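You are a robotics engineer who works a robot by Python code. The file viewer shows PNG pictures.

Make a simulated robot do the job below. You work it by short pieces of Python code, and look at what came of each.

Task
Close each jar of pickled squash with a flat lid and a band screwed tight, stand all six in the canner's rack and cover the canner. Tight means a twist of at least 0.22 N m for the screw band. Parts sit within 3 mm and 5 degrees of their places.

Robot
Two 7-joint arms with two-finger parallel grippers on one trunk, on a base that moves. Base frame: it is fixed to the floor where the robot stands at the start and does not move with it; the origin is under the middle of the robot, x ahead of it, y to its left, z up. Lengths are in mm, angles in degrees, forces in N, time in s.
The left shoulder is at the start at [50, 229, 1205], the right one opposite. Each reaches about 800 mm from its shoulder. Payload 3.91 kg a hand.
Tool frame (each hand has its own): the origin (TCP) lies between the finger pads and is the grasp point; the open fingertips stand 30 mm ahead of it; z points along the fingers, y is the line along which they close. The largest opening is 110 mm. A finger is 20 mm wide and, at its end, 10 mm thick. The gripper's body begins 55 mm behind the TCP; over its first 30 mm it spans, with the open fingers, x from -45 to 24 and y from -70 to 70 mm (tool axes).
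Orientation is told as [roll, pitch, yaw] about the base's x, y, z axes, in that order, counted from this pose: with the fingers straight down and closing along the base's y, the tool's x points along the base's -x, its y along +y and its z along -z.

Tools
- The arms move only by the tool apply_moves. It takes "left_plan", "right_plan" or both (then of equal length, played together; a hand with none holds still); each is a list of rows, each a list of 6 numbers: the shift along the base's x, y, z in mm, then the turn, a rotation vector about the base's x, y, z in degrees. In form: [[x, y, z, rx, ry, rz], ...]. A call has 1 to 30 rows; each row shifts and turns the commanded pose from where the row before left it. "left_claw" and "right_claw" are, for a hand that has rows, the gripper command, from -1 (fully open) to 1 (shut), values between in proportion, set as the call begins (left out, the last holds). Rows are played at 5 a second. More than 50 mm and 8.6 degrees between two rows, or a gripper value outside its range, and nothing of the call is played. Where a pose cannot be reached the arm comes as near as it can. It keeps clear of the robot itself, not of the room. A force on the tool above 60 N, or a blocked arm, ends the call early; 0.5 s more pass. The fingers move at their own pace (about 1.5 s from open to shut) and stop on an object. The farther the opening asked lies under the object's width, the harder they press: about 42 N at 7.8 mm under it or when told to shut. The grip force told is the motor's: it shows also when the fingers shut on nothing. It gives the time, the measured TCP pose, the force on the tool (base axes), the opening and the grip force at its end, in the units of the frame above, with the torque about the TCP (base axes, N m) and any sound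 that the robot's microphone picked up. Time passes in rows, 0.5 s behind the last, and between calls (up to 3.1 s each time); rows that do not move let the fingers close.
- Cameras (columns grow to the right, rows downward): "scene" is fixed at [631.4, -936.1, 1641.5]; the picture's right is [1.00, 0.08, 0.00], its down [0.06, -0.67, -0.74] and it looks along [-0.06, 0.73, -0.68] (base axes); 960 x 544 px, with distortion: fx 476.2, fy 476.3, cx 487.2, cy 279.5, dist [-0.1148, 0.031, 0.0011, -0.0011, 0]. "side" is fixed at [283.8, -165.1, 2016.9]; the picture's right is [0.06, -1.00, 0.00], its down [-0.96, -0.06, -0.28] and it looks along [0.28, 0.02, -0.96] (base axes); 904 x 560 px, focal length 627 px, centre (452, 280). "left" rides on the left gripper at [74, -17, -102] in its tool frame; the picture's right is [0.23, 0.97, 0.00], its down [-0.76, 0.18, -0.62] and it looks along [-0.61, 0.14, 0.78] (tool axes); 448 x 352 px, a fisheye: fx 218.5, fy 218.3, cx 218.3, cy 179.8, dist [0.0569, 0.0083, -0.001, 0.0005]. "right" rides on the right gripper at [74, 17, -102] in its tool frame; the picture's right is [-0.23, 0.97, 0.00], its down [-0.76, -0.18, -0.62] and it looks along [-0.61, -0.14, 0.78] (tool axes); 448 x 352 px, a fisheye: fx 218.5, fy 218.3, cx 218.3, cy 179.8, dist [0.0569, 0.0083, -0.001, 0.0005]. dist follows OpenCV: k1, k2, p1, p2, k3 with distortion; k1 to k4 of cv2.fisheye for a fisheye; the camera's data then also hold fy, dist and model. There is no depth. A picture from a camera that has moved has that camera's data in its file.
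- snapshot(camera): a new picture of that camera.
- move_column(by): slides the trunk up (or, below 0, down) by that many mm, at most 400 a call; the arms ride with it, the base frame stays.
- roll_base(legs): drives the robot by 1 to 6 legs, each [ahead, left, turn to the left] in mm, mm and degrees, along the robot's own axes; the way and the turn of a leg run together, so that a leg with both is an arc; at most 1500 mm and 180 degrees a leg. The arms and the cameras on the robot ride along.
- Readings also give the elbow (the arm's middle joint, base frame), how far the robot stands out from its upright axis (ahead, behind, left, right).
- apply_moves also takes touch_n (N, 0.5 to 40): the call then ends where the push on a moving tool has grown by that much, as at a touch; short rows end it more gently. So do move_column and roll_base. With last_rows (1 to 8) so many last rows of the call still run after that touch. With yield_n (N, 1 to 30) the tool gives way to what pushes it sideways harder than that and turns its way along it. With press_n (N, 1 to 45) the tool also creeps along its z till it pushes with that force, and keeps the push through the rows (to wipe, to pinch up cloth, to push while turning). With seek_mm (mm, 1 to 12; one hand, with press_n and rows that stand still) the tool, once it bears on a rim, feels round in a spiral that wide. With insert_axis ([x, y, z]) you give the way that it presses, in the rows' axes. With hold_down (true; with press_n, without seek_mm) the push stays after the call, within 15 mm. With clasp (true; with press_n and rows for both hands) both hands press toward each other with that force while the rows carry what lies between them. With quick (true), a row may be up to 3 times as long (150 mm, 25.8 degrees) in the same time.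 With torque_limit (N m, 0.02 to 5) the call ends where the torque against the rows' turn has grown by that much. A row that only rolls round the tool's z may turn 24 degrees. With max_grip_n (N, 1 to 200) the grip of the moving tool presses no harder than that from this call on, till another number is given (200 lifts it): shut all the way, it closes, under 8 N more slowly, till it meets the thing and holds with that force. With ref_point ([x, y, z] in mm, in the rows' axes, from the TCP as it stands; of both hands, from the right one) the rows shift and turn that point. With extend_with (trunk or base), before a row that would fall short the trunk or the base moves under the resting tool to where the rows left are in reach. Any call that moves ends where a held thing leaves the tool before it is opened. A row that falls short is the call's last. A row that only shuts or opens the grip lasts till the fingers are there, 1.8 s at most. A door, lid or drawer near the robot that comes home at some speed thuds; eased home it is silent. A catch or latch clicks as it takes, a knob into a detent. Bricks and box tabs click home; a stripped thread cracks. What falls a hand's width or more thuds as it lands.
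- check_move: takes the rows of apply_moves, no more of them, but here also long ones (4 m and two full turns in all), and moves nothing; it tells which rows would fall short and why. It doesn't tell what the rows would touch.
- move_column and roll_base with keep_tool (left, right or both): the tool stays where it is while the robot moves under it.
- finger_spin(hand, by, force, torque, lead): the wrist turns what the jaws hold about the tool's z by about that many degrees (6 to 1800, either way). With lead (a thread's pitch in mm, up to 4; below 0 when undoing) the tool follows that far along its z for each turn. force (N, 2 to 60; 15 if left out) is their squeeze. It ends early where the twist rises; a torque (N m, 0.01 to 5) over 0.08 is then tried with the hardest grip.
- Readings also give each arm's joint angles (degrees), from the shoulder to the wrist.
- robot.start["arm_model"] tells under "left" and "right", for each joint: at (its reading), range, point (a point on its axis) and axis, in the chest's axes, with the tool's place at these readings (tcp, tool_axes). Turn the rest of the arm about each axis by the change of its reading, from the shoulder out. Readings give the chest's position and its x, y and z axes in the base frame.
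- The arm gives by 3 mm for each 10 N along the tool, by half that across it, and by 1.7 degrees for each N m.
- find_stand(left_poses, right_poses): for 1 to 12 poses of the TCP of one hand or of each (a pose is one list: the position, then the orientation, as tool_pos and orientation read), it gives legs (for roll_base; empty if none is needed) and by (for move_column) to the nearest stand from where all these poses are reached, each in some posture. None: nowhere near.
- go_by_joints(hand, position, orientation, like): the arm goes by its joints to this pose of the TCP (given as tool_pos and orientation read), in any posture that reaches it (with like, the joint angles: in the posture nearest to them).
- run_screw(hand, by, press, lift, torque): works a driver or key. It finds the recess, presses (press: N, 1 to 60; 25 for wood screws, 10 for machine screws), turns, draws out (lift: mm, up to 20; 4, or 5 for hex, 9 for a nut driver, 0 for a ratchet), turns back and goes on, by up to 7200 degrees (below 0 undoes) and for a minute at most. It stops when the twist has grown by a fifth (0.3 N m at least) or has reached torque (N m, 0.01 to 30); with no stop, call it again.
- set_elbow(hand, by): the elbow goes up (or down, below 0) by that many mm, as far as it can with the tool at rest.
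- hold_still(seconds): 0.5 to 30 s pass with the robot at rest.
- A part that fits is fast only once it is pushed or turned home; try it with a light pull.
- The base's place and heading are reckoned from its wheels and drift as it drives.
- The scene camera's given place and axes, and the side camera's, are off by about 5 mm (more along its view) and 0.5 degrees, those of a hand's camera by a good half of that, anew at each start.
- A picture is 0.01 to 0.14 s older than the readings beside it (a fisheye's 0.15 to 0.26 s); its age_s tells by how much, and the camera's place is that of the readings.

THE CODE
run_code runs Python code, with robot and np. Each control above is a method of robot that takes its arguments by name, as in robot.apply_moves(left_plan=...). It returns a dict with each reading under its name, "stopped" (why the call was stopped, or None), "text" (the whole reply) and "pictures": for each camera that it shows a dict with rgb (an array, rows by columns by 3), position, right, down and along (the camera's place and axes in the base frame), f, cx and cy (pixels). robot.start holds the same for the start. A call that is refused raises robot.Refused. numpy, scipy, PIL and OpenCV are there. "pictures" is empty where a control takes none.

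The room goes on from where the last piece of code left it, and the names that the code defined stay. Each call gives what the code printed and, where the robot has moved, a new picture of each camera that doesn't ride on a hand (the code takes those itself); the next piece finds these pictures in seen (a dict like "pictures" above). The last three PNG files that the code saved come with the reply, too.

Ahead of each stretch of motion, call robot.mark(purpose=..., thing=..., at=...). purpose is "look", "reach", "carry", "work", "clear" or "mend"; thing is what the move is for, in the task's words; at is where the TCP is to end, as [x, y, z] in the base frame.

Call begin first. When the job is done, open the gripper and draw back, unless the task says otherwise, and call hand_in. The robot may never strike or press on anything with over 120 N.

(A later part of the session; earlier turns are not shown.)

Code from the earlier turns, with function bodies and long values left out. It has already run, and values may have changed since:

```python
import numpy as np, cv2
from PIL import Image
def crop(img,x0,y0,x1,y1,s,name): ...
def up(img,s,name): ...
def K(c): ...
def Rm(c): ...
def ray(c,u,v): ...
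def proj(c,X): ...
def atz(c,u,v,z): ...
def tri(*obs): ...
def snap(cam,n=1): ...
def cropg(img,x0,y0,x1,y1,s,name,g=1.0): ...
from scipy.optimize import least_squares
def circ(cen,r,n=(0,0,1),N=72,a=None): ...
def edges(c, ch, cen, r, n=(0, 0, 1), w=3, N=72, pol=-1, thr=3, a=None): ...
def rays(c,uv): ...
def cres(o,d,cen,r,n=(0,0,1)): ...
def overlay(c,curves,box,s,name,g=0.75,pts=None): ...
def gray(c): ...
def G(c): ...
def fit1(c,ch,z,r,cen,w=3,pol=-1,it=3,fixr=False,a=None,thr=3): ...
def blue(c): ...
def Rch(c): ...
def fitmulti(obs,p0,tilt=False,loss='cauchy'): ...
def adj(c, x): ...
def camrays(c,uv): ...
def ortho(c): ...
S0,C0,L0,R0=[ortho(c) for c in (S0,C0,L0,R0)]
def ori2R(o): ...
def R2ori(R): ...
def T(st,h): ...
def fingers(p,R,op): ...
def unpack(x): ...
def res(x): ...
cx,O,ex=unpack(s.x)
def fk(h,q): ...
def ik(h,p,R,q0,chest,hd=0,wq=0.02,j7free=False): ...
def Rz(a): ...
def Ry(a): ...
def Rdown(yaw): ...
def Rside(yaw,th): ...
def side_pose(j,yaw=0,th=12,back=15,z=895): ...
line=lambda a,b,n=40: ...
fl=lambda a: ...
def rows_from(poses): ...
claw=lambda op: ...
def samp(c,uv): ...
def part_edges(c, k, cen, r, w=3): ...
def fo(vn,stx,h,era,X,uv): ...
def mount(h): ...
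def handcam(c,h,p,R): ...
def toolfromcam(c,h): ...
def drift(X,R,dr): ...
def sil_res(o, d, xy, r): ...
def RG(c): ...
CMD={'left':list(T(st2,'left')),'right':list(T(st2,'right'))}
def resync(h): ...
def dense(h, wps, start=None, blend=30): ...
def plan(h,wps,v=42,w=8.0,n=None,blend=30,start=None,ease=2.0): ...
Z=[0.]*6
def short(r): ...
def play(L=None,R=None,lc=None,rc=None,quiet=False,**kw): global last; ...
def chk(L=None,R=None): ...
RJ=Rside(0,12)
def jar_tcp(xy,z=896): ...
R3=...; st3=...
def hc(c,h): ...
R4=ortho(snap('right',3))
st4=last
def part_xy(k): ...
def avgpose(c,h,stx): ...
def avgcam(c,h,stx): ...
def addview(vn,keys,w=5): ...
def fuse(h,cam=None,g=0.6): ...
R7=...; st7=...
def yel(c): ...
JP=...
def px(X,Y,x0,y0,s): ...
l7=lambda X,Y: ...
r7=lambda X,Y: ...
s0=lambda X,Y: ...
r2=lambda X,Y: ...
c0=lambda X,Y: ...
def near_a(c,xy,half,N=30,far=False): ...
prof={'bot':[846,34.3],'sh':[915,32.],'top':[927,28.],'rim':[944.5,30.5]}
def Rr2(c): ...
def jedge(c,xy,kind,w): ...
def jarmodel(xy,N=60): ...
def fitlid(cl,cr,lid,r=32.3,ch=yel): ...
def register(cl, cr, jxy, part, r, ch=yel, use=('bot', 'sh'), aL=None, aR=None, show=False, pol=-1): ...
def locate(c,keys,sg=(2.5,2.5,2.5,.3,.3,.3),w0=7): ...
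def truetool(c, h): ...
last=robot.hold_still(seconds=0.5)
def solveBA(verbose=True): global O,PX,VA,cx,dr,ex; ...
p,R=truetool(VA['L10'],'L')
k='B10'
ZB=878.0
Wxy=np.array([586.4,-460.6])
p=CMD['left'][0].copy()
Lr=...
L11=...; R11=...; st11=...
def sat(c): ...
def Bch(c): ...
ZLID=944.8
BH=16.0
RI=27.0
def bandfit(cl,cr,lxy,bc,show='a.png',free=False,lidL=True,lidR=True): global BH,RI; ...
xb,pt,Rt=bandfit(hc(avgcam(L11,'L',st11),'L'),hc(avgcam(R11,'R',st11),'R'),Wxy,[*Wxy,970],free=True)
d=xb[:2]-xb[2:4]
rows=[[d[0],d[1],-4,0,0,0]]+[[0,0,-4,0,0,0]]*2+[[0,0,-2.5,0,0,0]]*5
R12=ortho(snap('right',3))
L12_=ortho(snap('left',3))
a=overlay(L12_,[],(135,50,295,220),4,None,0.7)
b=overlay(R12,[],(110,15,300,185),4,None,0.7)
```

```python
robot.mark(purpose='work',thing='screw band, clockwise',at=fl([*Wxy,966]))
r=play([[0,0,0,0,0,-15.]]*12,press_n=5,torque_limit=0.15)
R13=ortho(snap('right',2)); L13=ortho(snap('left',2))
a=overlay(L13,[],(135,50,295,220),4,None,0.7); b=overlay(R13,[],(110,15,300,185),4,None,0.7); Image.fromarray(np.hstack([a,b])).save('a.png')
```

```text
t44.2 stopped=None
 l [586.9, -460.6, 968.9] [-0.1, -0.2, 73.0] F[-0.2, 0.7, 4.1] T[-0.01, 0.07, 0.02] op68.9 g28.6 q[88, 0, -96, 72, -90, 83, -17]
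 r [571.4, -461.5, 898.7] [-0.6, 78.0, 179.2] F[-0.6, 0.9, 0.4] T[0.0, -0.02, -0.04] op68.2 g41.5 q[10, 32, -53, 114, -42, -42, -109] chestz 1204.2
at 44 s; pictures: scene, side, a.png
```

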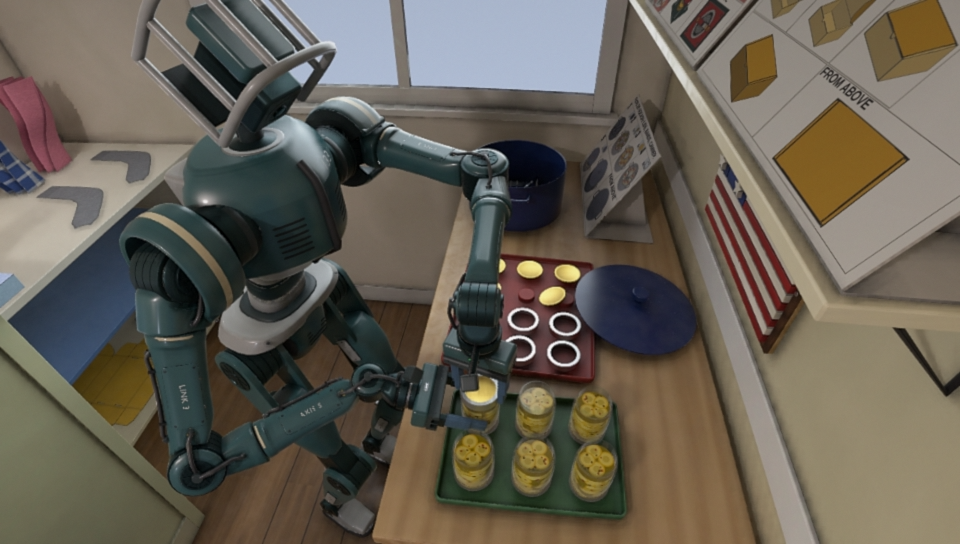

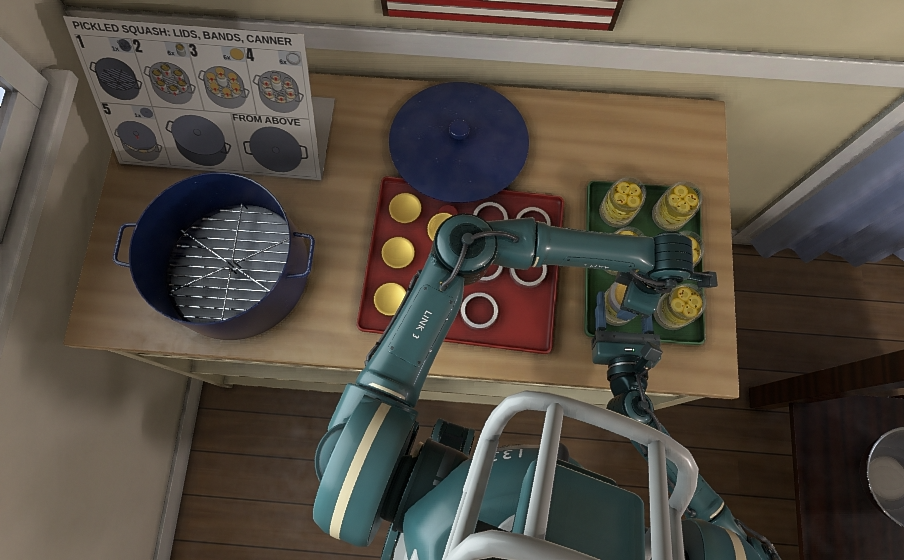

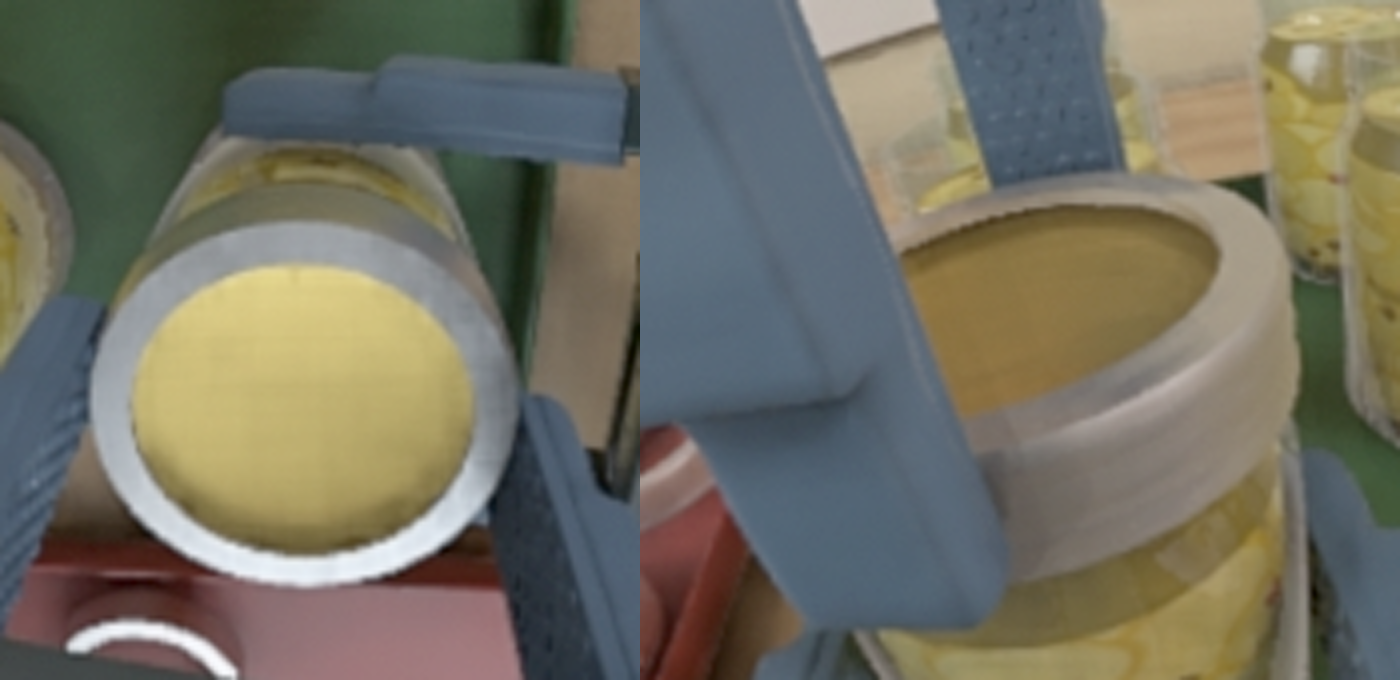

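```python
r=play([[0,0,0,0,0,-5.]]*29,press_n=5,torque_limit=0.33)
R13=ortho(snap('right',2)); L13=ortho(snap('left',2))
a=overlay(L13,[],(135,50,295,220),4,None,0.7); b=overlay(R13,[],(110,15,300,185),4,None,0.7); Image.fromarray(np.hstack([a,b])).save('a.png')
```

```text
t50.4 stopped=None
 l [585.9, -460.0, 965.4] [0.3, -0.2, -71.8] F[0.0, 0.2, 6.9] T[0.01, 0.04, 0.05] op68.9 g28.6 q[88, 0, -96, 72, -90, 83, -162]
 r [571.3, -461.5, 898.7] [-0.5, 78.0, 179.3] F[0.9, 0.0, -0.7] T[0.01, -0.01, -0.02] op68.2 g41.5 q[10, 32, -53, 114, -42, -42, -109] chestz 1204.2
at 50 s; pictures: scene, side, a.png
```

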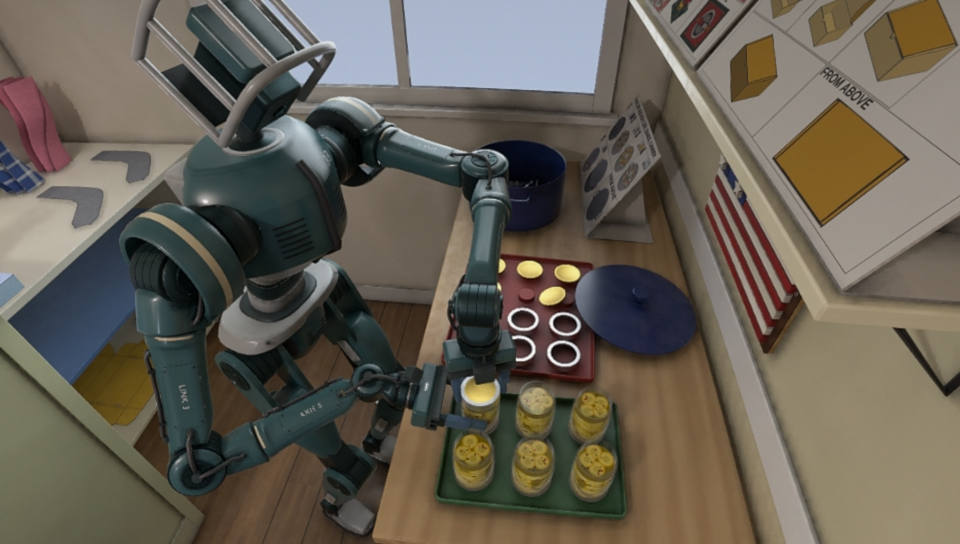

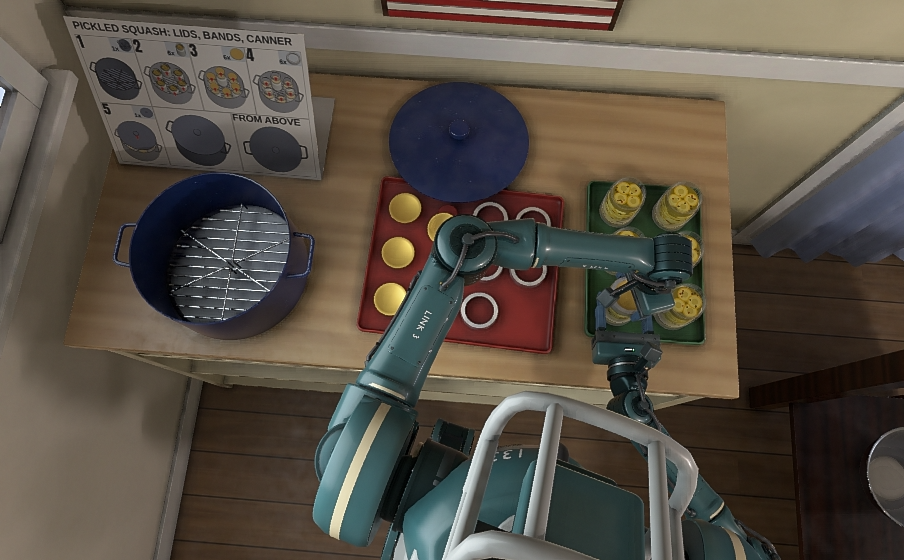

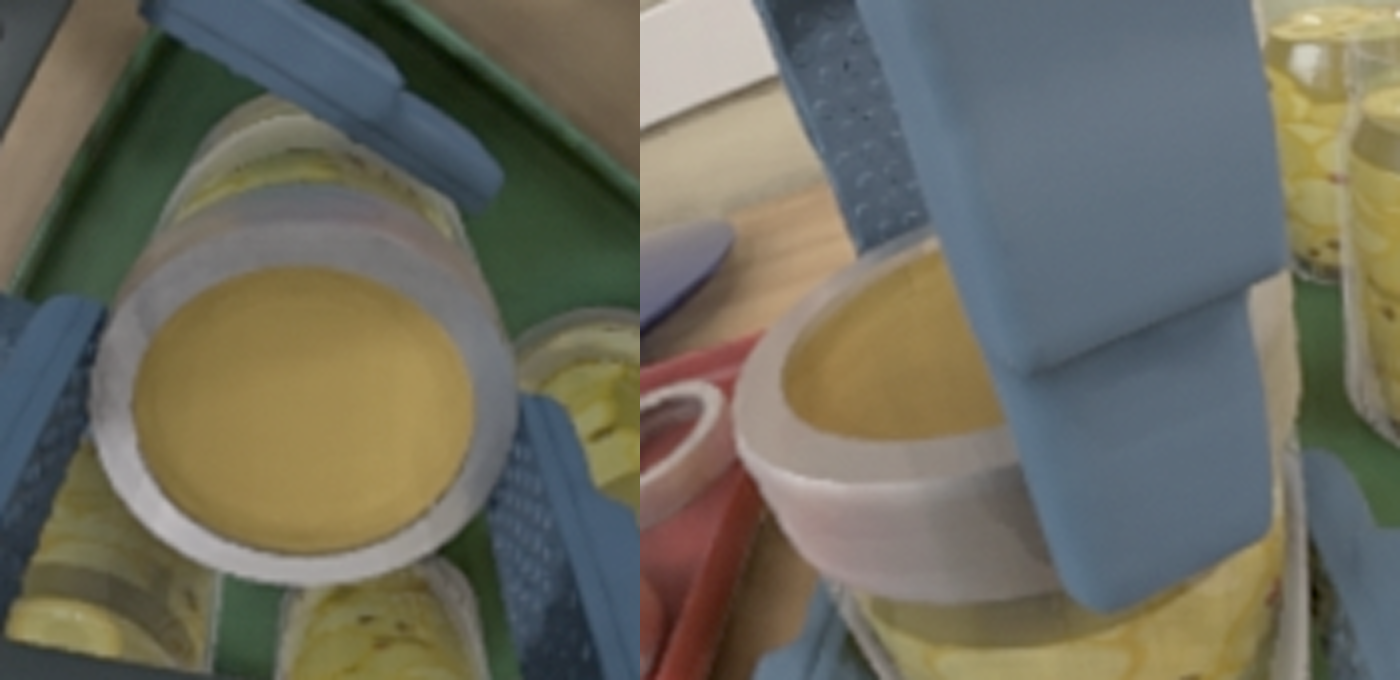

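```python
play([Z]+[[0,0,0,0,0,24.]]*6,lc=claw(80))
play([Z],lc=1.0,max_grip_n=32)
r=play([[0,0,0,0,0,-4.]]*30,press_n=4,torque_limit=0.33)
R13=ortho(snap('right',2)); L13=ortho(snap('left',2))
a=overlay(L13,[],(135,50,295,220),4,None,0.7); b=overlay(R13,[],(110,15,300,185),4,None,0.7); Image.fromarray(np.hstack([a,b])).save('a.png')
```

```text
t52.9 stopped=None
 l [587.0, -460.7, 962.6] [0.1, 0.0, 72.3] F[-0.5, -0.4, 0.0] T[0.02, 0.02, 0.02] op80.0 g0.2 q[87, 0, -96, 72, -90, 84, -18]
 r [571.3, -461.5, 898.7] [-0.5, 78.0, 179.3] F[0.2, 0.4, 0.1] T[-0.02, 0.03, -0.03] op68.2 g41.4 q[10, 32, -53, 114, -42, -42, -109] chestz 1204.2
t53.7 stopped=None
 l [586.9, -460.7, 962.5] [0.2, -0.1, 72.1] F[0.7, -0.8, 0.4] T[-0.02, 0.0, -0.01] op70.5 g28.8 q[87, 0, -96, 72, -90, 84, -18]
 r [571.3, -461.5, 898.7] [-0.5, 78.0, 179.3] F[0.1, 0.7, 0.1] T[0.01, 0.02, 0.01] op68.2 g41.4 q[10, 32, -53, 114, -42, -42, -109] chestz 1204.2
t56.6 stopped=stopped in row 12 (left hand): the torque grew by the amount asked; the commanded pose is now the measured one
 l [585.3, -461.8, 962.6] [0.3, -0.1, 30.8] F[-1.0, 0.2, 0.5] T[-0.02, 0.01, -0.21] op70.2 g27.3 q[87, 0, -96, 72, -90, 83, -59]
 r [570.7, -460.1, 898.9] [-0.4, 78.0, 179.3] F[-0.2, -0.1, -0.1] T[0.05, 0.0, 0.24] op68.2 g41.7 q[10, 32, -53, 114, -42, -42, -109] chestz 1204.1
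  ! stopped in row 12 (left hand): the torque grew by the amount asked; the commanded pose is now the measured one
at 57 s; pictures: scene, side, a.png
```

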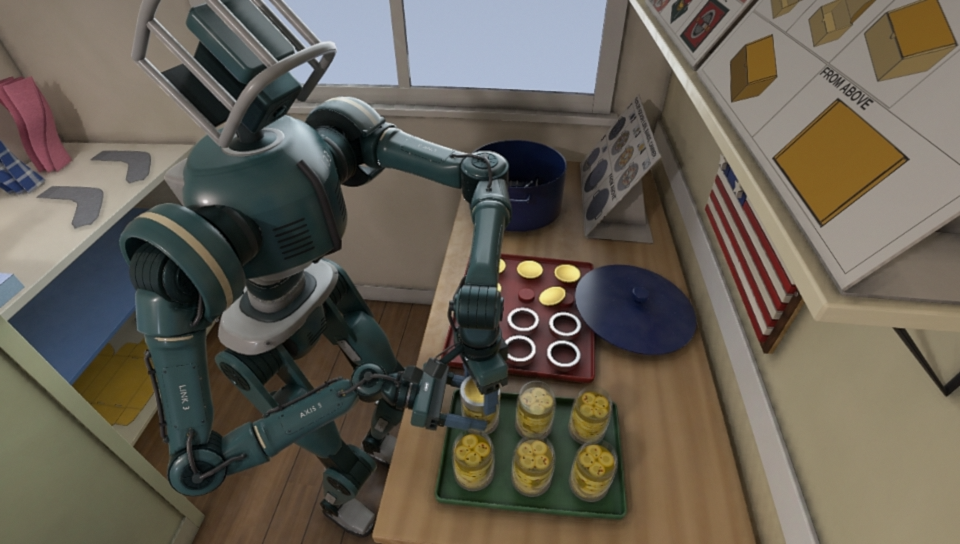

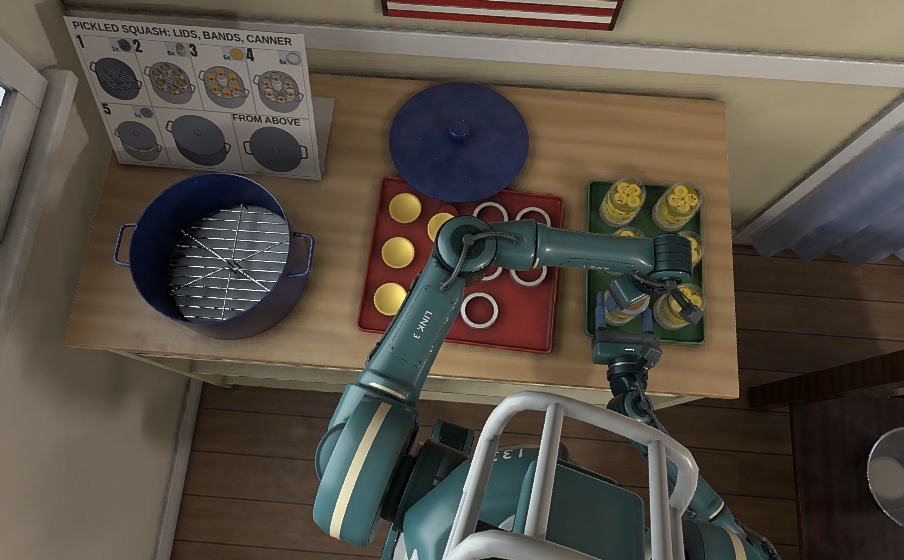

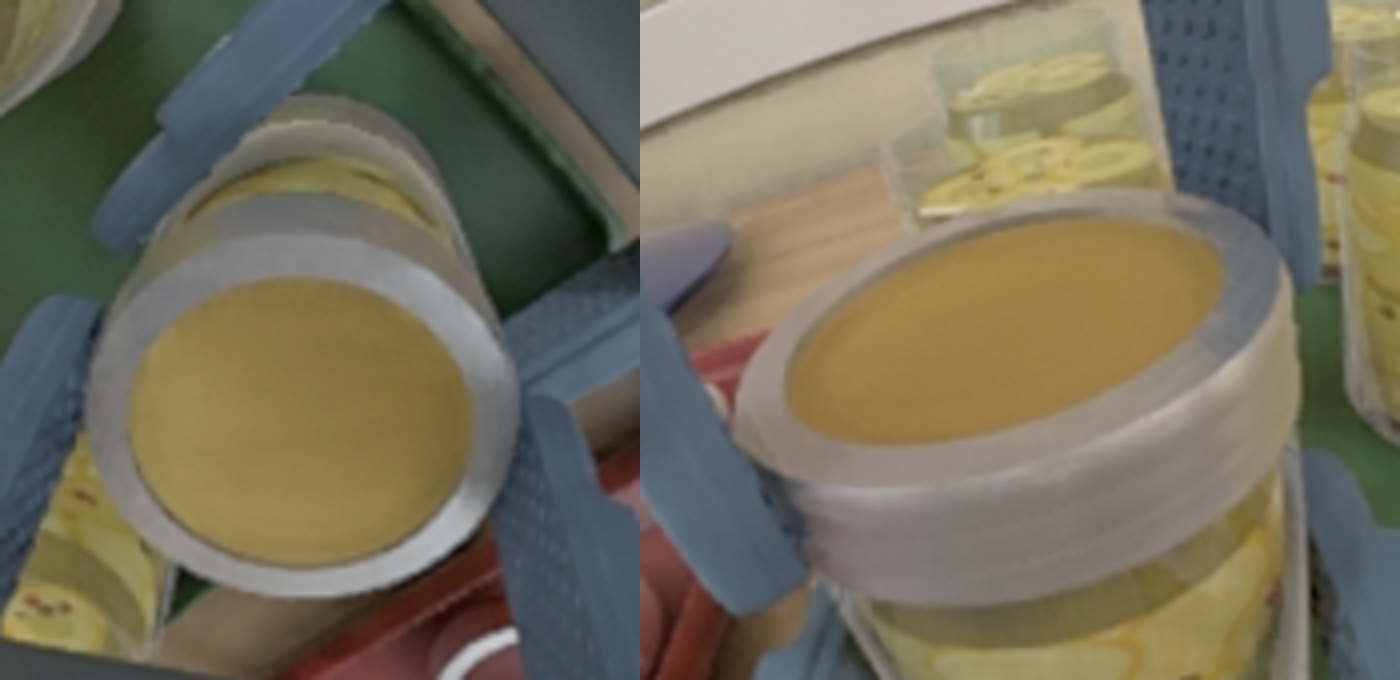

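```python
r=play([[0,0,0,0,0,-1.5]]*3+[Z,Z])
print([l for l in r['text'].split('\n') if 'mean' in l or 'sound' in l])
```

```text
t57.6 stopped=None
 l [585.5, -462.3, 962.6] [0.2, 0.1, 28.2] F[-0.7, -2.0, 0.5] T[0.02, -0.05, 0.83] op70.2 g27.2 q[87, -1, -96, 71, -90, 83, -62]
 r [570.9, -460.3, 898.8] [-0.4, 78.0, 177.6] F[0.4, 1.8, -0.4] T[-0.03, 0.14, -0.76] op68.2 g41.7 q[9, 30, -53, 114, -43, -44, -109] chestz 1204.2
['left_mean force: [-0.83, -1.61, 0.09]', 'right_mean force: [0.5, 2.01, -0.2]']
at 58 s; pictures: scene, side
```

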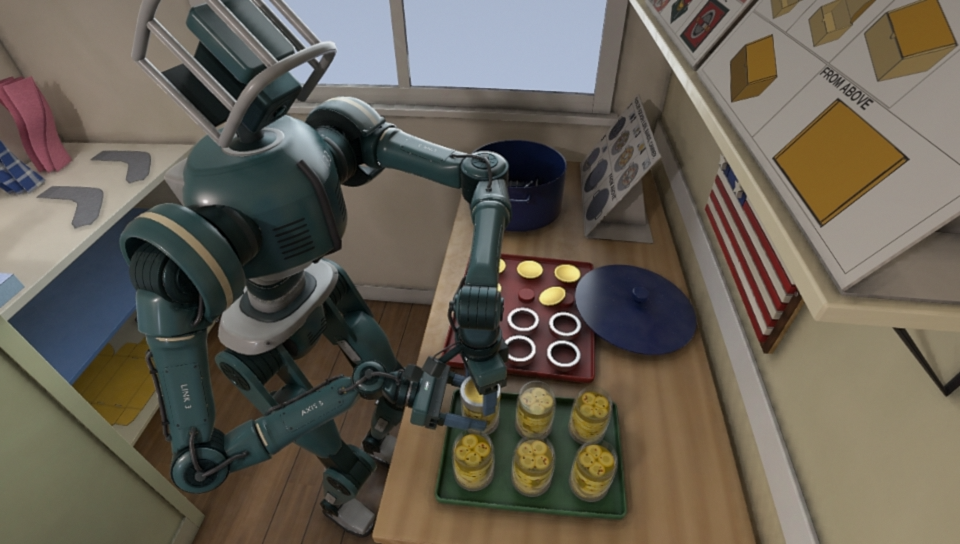

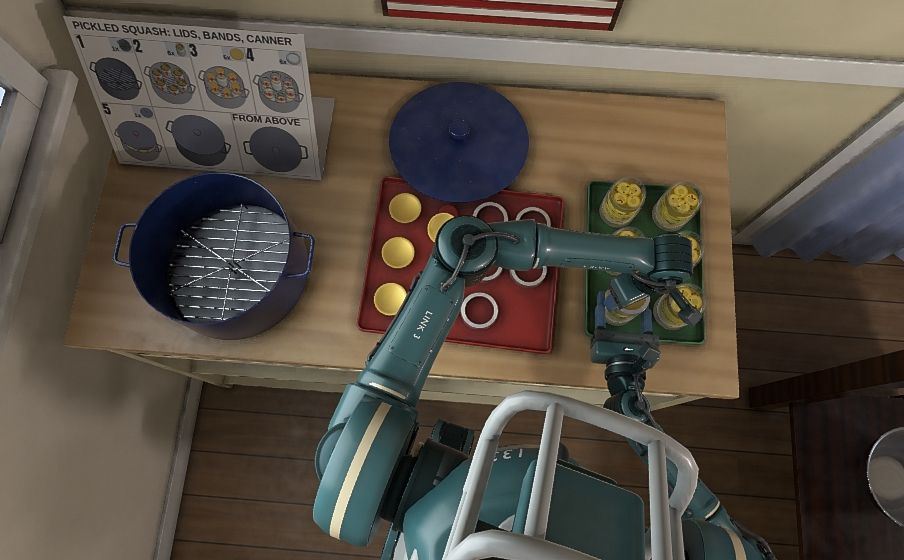

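```python
Sv=VA['S0']; cc=np.array(O['can'][0]); print(cc,O['can'][1])
pts={'A':(708,218),'C':(850,655),'D':(610,800),'E':(352,662),'F':(405,352),'B':(940,397),'Ai':(668,500),'Di':(650,547),'Ei':(625,540),'Fi':(635,510),'Ci':(680,540),'Bi':(682,514)}
uv={k:px(*v,100,160,5) for k,v in pts.items()}
for z in (870,880,890,900):
    X={k:atz(Sv,*u,z) for k,u in uv.items()}; cen=np.mean([X[k+'i'] for k in 'ABCDEF'],0)
    print(z,cen.round(1),{k:(round(np.degrees(np.arctan2(*(X[k]-X[k+'i'])[1::-1])),1),round(np.linalg.norm((X[k]-cen)[:2]))) for k in 'ABCDEF'})
print('post A foot',tri((Sv,*uv['A']),(VA['C0'],*px(390,235,440,120,4))),tri((Sv,*uv['F']),(VA['C0'],*px(332,232,440,120,4))))
# floor wires
for a,b in [((600,253),(865,268)),((385,428),(940,462)),((350,525),(915,557)),((420,782),(630,797))]:
    A=atz(Sv,*px(*a,100,160,5),850); B=atz(Sv,*px(*b,100,160,5),850); print(A.round(0),B.round(0),np.degrees(np.arctan2(*(A-B)[1::-1])).round(1))
# handles
for a,b in [((1062,390),(1040,570)),((105,335),(72,500))]:
    A=atz(Sv,*px(*a,100,160,5),960); B=atz(Sv,*px(*b,100,160,5),960); print(A.round(0),B.round(0),np.degrees(np.arctan2(*(A-B)[1::-1])).round(1))
# rectify the card
cardS=np.array([[63.5,16],[304,34],[321,180],[119,164]],np.float32)
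H=cv2.getPerspectiveTransform(cardS,np.array([[0,0],[1400,0],[1400,1000],[0,1000]],np.float32))
im=cv2.warpPerspective(snap('side',6)['rgb'],H,(1400,1000),flags=cv2.INTER_CUBIC); Image.fromarray((255*(im/255.)**0.7).astype(np.uint8)).save('a.png')
cropg(C0['rgb'],485,165,550,195,18,'b.png',0.5)
```

```text
[615.75 277.8  986.96] 139.86544279195272
870 [617.4 280.5 870. ] {'A': (np.float64(1.5), 127), 'B': (np.float64(-59.8), 117), 'C': (np.float64(-119.9), 94), 'D': (np.float64(-179.4), 108), 'E': (np.float64(119.9), 123), 'F': (np.float64(59.8), 126)}
880 [614.5 276.7 880. ] {'A': (np.float64(1.5), 126), 'B': (np.float64(-59.8), 116), 'C': (np.float64(-119.9), 93), 'D': (np.float64(-179.4), 107), 'E': (np.float64(119.9), 122), 'F': (np.float64(59.8), 125)}
890 [611.6 272.8 890. ] {'A': (np.float64(1.5), 125), 'B': (np.float64(-59.8), 115), 'C': (np.float64(-119.9), 92), 'D': (np.float64(-179.4), 106), 'E': (np.float64(119.9), 121), 'F': (np.float64(59.8), 124)}
900 [608.7 269.  900. ] {'A': (np.float64(1.5), 124), 'B': (np.float64(-59.8), 114), 'C': (np.float64(-119.9), 91), 'D': (np.float64(-179.4), 105), 'E': (np.float64(119.9), 120), 'F': (np.float64(59.8), 123)}
post A foot (array([688.8, 236.2, 969.8]), array([15.3, 15.3])) (array([652.1, 368.6, 894.8]), array([20.2, 20.2]))
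[735. 329. 850.] [735. 223. 850.] 90.3
[656. 401. 850.] [656. 182. 850.] 90.0
[615. 408. 850.] [617. 186. 850.] 90.3
[516. 362. 850.] [515. 281. 850.] 89.6
[651. 109. 960.] [584. 109. 960.] 0.6
[650. 455. 960.] [587. 454. 960.] 1.3
at 58 s; pictures: a.png, b.png
```

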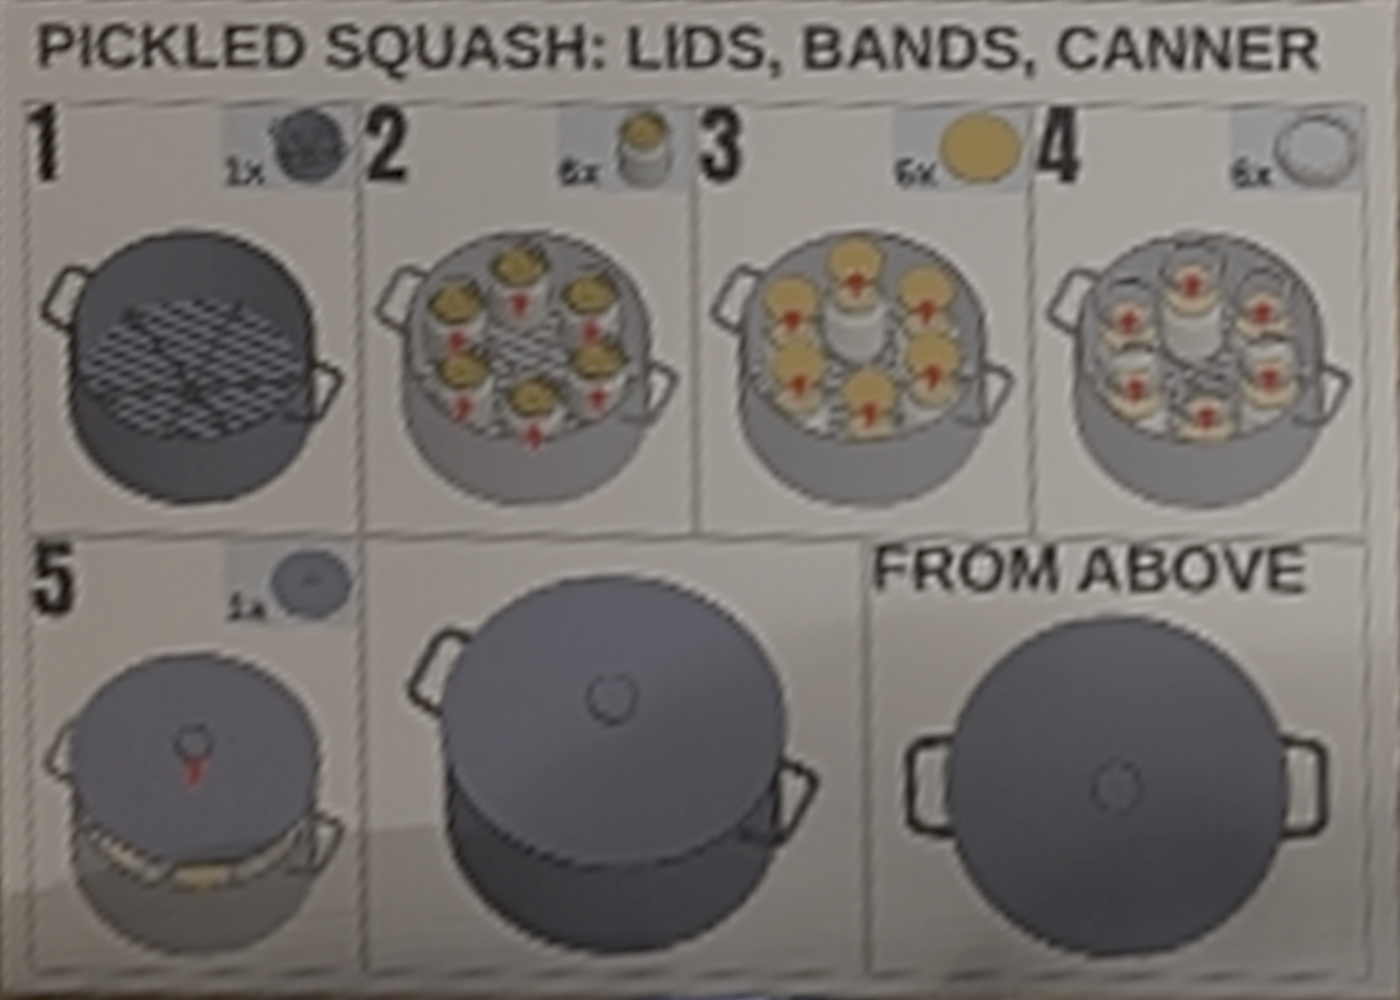

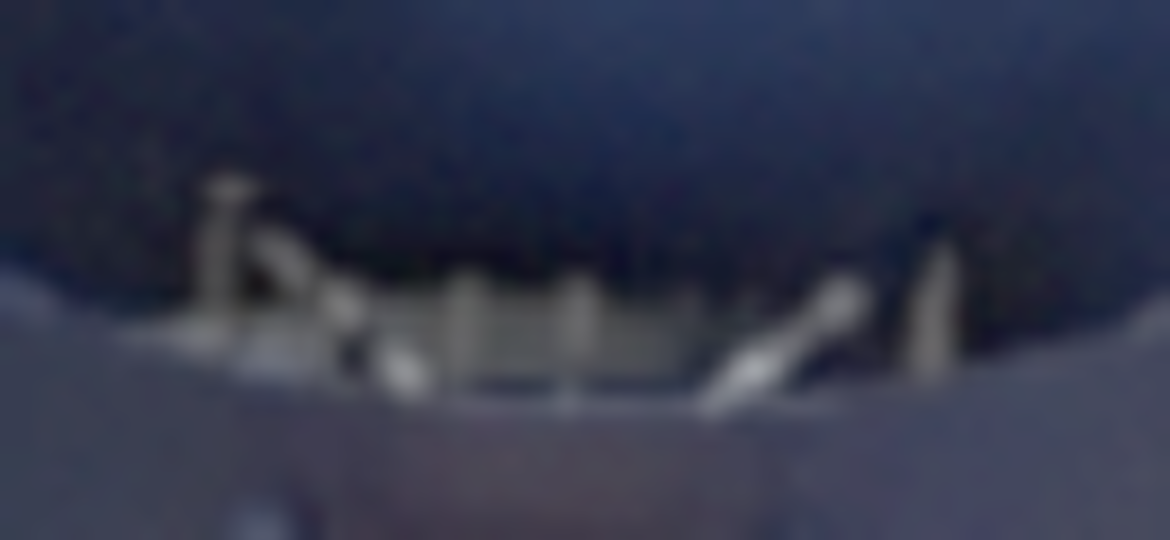

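```python
f=im.astype(float); red=f[:,:,0]-(f[:,:,1]+f[:,:,2])/2-0.6*np.clip(f[:,:,1]-f[:,:,2],0,None)
def cen_red(x,y):
    w=red[y-18:y+19,x-16:x+17]; w=np.clip(w-0.45*w.max(),0,None); yy,xx=np.mgrid[y-18:y+19,x-16:x+17]; return np.array([(w*xx).sum(),(w*yy).sum()])/w.sum()
g=f.mean(2)
for nm,A,(xl,xr) in (('p3',[(856,284),(927,311),(933,376),(870,413),(799,385),(792,321)],(738,988)),('p4',[(1192,287),(1262,315),(1270,379),(1207,417),(1135,389),(1129,322)],(1075,1325)),('p2',[(519,303),(591,333),(598,398),(533,436),(463,407),(457,342)],(402,652))):
    Q=np.array([cen_red(*a) for a in A]); m=Q.mean(0); r_=np.sqrt(((Q[:,0]-m[0])**2).sum()/3)
    out=[]
    for y in (330,340,350,360):
        row=g[y-2:y+3].mean(0); out.append((xl-14+np.argmin(row[xl-14:xl+14]),xr-14+np.argmin(row[xr-14:xr+14])))
    print(nm,m.round(1),round(r_,2),out)
Image.fromarray(cv2.resize((255*(im[210:520,700:1380]/255.)**0.7).astype(np.uint8),None,fx=2,fy=2,interpolation=cv2.INTER_CUBIC)).save('a.png')
```

```text
p3 [863.  345.4] 77.61 [(np.int64(739), np.int64(979)), (np.int64(743), np.int64(982)), (np.int64(742), np.int64(981)), (np.int64(744), np.int64(980))]
p4 [1198.9  350.4] 77.77 [(np.int64(1077), np.int64(1317)), (np.int64(1078), np.int64(1317)), (np.int64(1079), np.int64(1319)), (np.int64(1079), np.int64(1319))]
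p2 [527.  369.3] 77.58 [(np.int64(404), np.int64(644)), (np.int64(407), np.int64(647)), (np.int64(407), np.int64(646)), (np.int64(408), np.int64(645))]
at 58 s; pictures: a.png
```

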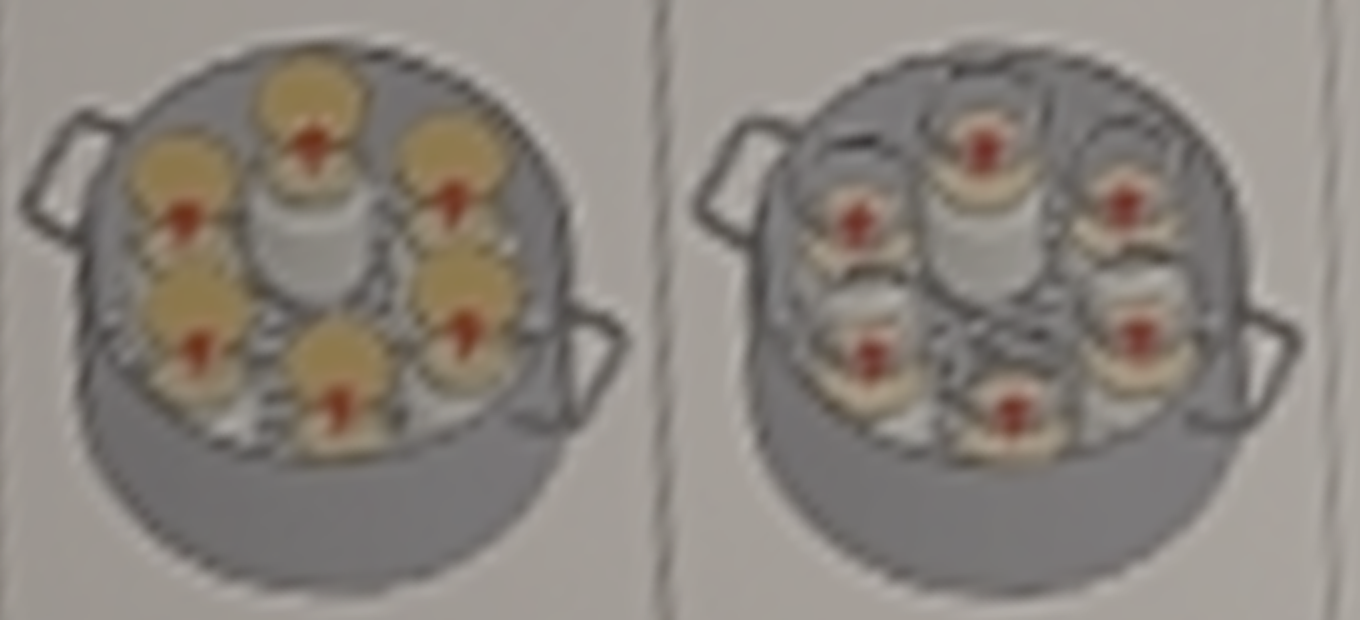

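```python
RS=89.5; A0=0.3
def slot(a): return np.array(O['can'][0][:2])+RS*np.array([np.cos(np.radians(a+A0)),np.sin(np.radians(a+A0))])
CMD['right'][0]=np.array([571.3,-461.4,898.8])
def yawof(R): return R2ori(R)[2]
def carry_rows(a,yaw,y0):
    p=CMD['left'][0].copy(); s=slot(a)
    f=lambda t: Rdown(y0+(yaw-y0)*t)
    return plan('left',[(p+[0,0,95],f(0.06),45),(np.array([625,-220,1115.]),f(0.38),90),(np.r_[s[0]-0.12*(s[0]-625),s[1]-110,1128],f(0.86),60),(np.r_[s,1124],f(1))],v=44,ease=2.5)
def right_to(j,front=False):
    p=CMD['right'][0].copy(); g=jar_tcp(j,895.6)
    if front: w=[(np.array([508,p[1],p[2]+2]),RJ,14),(np.array([508,g[1],g[2]+2]),RJ,14),(g,RJ)]
    elif abs(g[1]-p[1])<30: w=[(g,RJ)]
    else: w=[(np.array([p[0]+12,g[1],g[2]+2]),RJ,25),(g,RJ)]
    return plan('right',w,v=20)
Lr=[Z]+carry_rows(30,40,yawof(CMD['left'][1]))+[Z]; Rr_=[Z,Z,Z]+right_to(JP['J10'],True)
print(len(Lr),len(Rr_),slot(30))
if chk(Lr,Rr_):
    robot.mark(purpose='carry',thing="closed jar into the canner's rack",at=fl([*slot(30),970]))
    play(Lr,Rr_,rc=claw(92))
    L14=ortho(snap('left',4)); R14=ortho(snap('right',3)); st14=last
    up(L14['rgb'],2.8,'a.png'); up(R14['rgb'],2.5,'b.png')
```

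```text
24 16 [693.03 322.96]
t63.9 stopped=None
 l [693.1, 323.4, 1124.4] [-0.1, 0.4, 40.4] F[-0.5, -0.3, -3.4] T[0.0, -0.01, -0.02] op70.2 g27.3 q[106, 83, -83, 51, -103, 109, -156]
 r [571.1, -564.3, 899.2] [-0.3, 78.0, 179.3] F[-0.4, -0.1, -0.5] T[0.0, 0.01, 0.0] op92.3 g0.0 q[10, 46, -47, 113, -39, -32, -98] chestz 1203.9
at 64 s; pictures: scene, side, a.png, b.png
```

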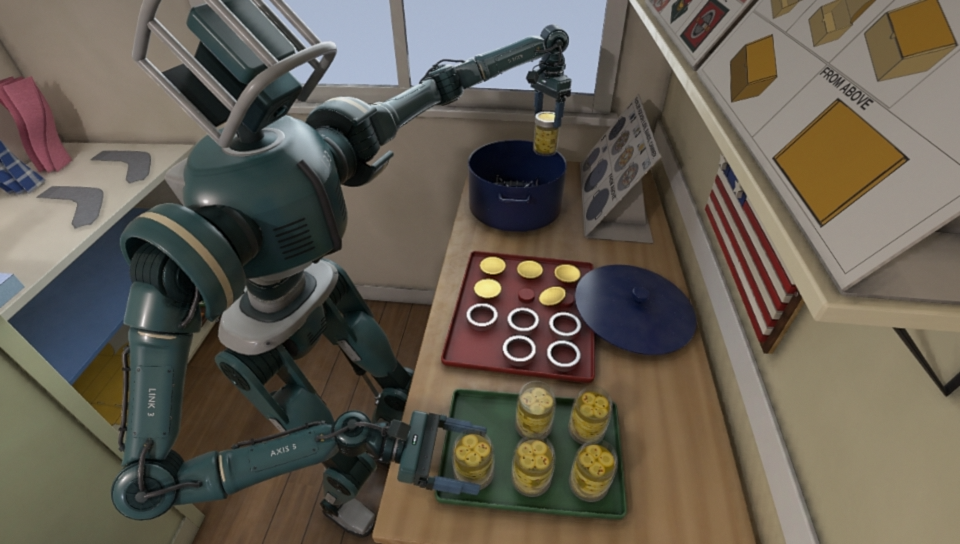

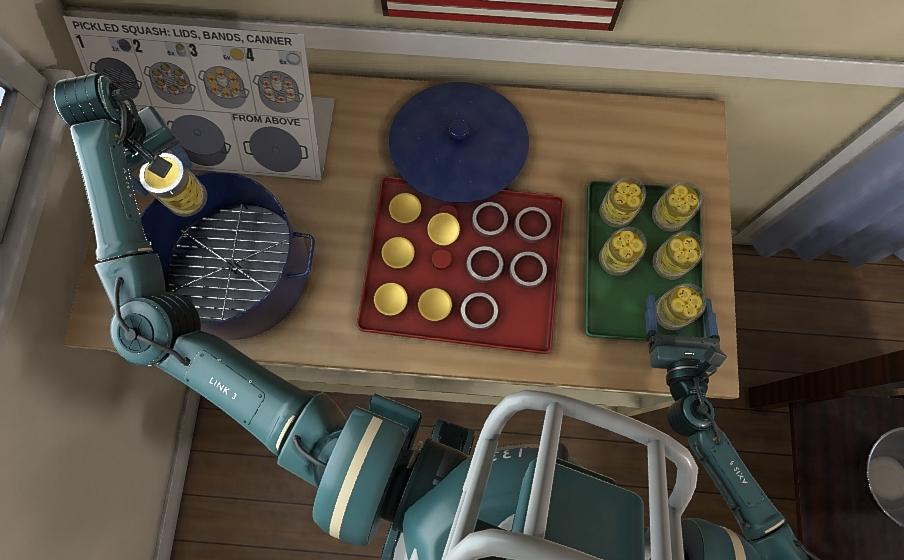

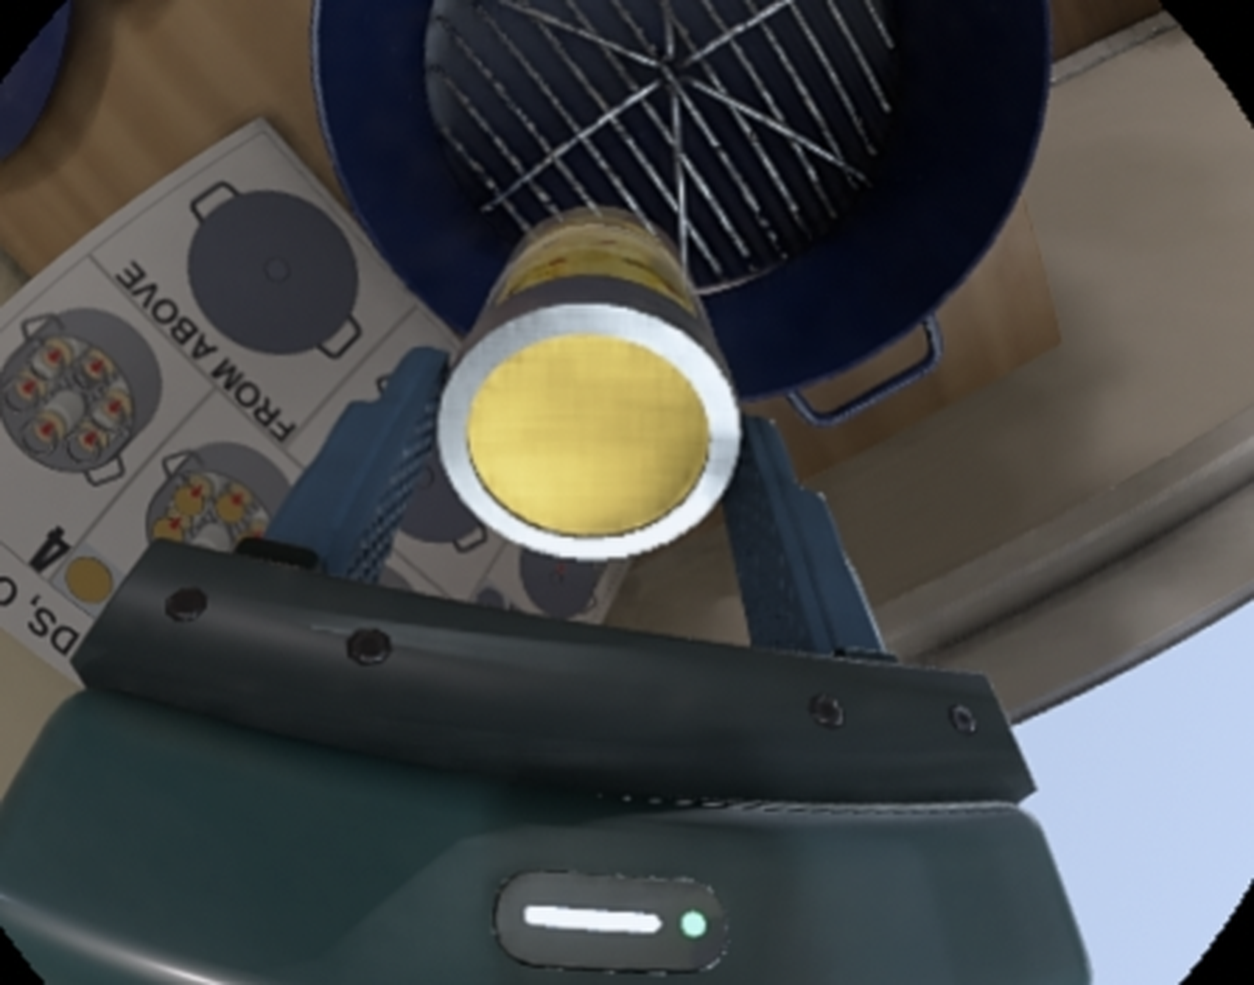

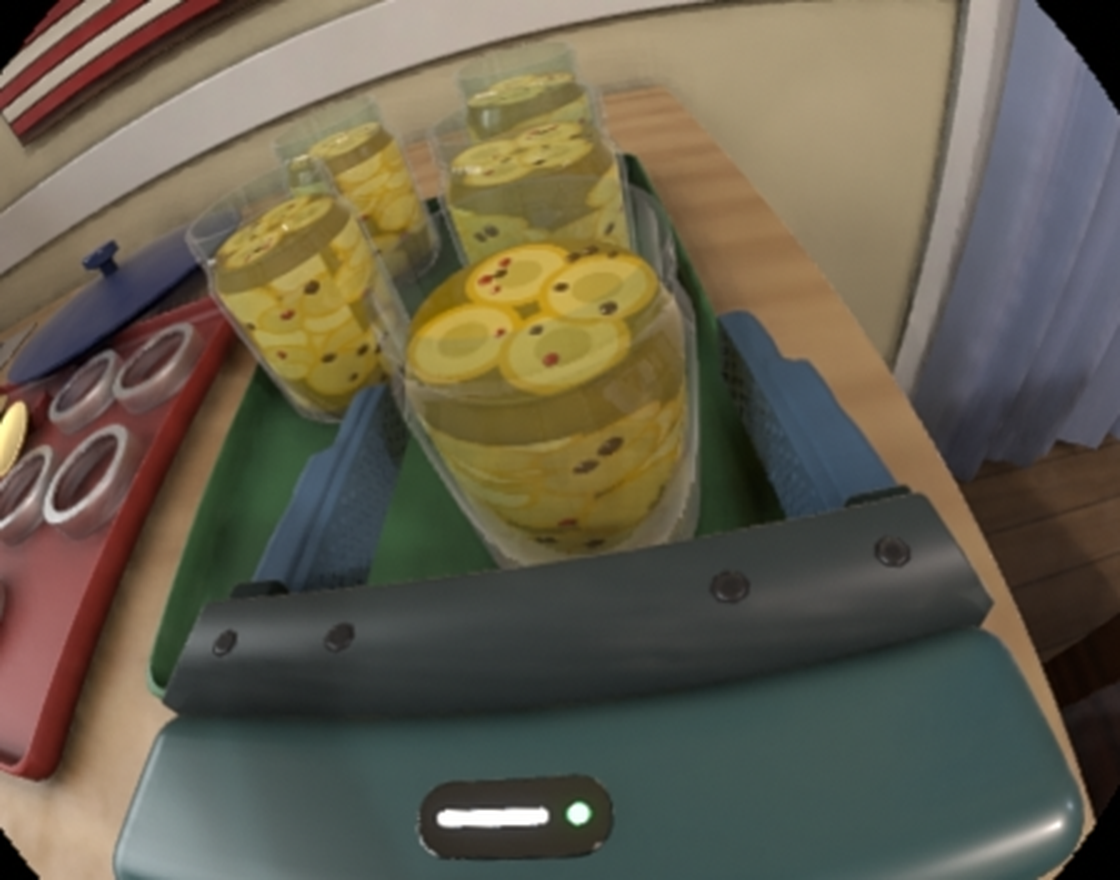

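```python
cl=hc(avgcam(L14,'L',st14),'L')
def rack(cen,z=877,a0=0.3):
    out=[]
    for k in range(6):
        d=np.array([np.cos(np.radians(60*k+a0)),np.sin(np.radians(60*k+a0)),0]); out.append(np.r_[cen[:2],z]+np.outer(np.linspace(10,126,14),d))
    return out
cc=np.array(O['can'][0]); pt,Rt=truetool(cl,'L')
cur=rack(cc)+[circ(cc,139.9,N=150),circ([*slot(30),852],35),circ(pt+Rt@[0,0,16],34.8),circ(pt+Rt@[0,0,115],34.9)]
overlay(cl,cur,(100,0,390,205),4.6,'a.png',0.55)
def jar_in_right(c,guess):
    xy=np.array(guess,float)
    for w in (7,3,2):
        e=jedge(c,xy,'sh',w); e2=jedge(c,xy,'top',min(w,3))
        d=rays(c,e); s=least_squares(lambda p:cres(c['position'],d,[p[0],p[1],prof['sh'][0]],prof['sh'][1]),xy,loss='cauchy',f_scale=0.4); xy=s.x
    p,R=truetool(c,'R'); return xy,xy-p[:2],np.median(np.abs(s.fun))
for nm,c,sx,g_ in (('R4',R4,st4,Wxy),('R7',R7,st7,Wxy),('R3',R3,st3,Wxy),('R14',R14,st14,JP['J10'])):
    print(nm,jar_in_right(hc(avgcam(c,'R',sx),'R'),g_))
print(CMD['right'][0])
# card seen by the hand camera
q1=tri((VA['S0'],321,180),(VA['C0'],584.5,236.5),(cl,*px(263,118,0,0,2.8)));print(q1)
q3=tri((VA['S0'],304,34),(VA['C0'],660.5,157))[0]; q1=q1[0]
u=np.array([0.04,1,0.]); u/=np.linalg.norm(u); v=q3-q1; v-=u*(v@u); v/=np.linalg.norm(v)
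gu,gv=np.meshgrid(np.linspace(230,-10,960),np.linspace(290,-10,1200))
X=q1+gu.reshape(-1,1)*u+gv.reshape(-1,1)*v; uv=proj(cl,X).astype(np.float32)
im2=cv2.remap(L14['rgb'],uv[:,0].reshape(gu.shape),uv[:,1].reshape(gu.shape),cv2.INTER_CUBIC); Image.fromarray((255*(im2/255.)**0.6).astype(np.uint8)).save('b.png')
```

```text
R4 (array([ 586.47, -461.33]), array([15.45,  0.21]), np.float64(0.12085091866510211))
R7 (array([ 586.41, -461.4 ]), array([15.48,  0.14]), np.float64(0.12377137350737044))
R3 (array([ 587.14, -461.23]), array([15.77,  1.56]), np.float64(0.14551407503212843))
R14 (array([ 584.75, -566.9 ]), array([14.32, -2.78]), np.float64(0.3485774498968581))
[ 570.73 -565.67  898.72]
(array([817.4, 136.8, 842.8]), array([0.6, 0.2, 0.4]))
at 64 s; pictures: a.png, b.png
```

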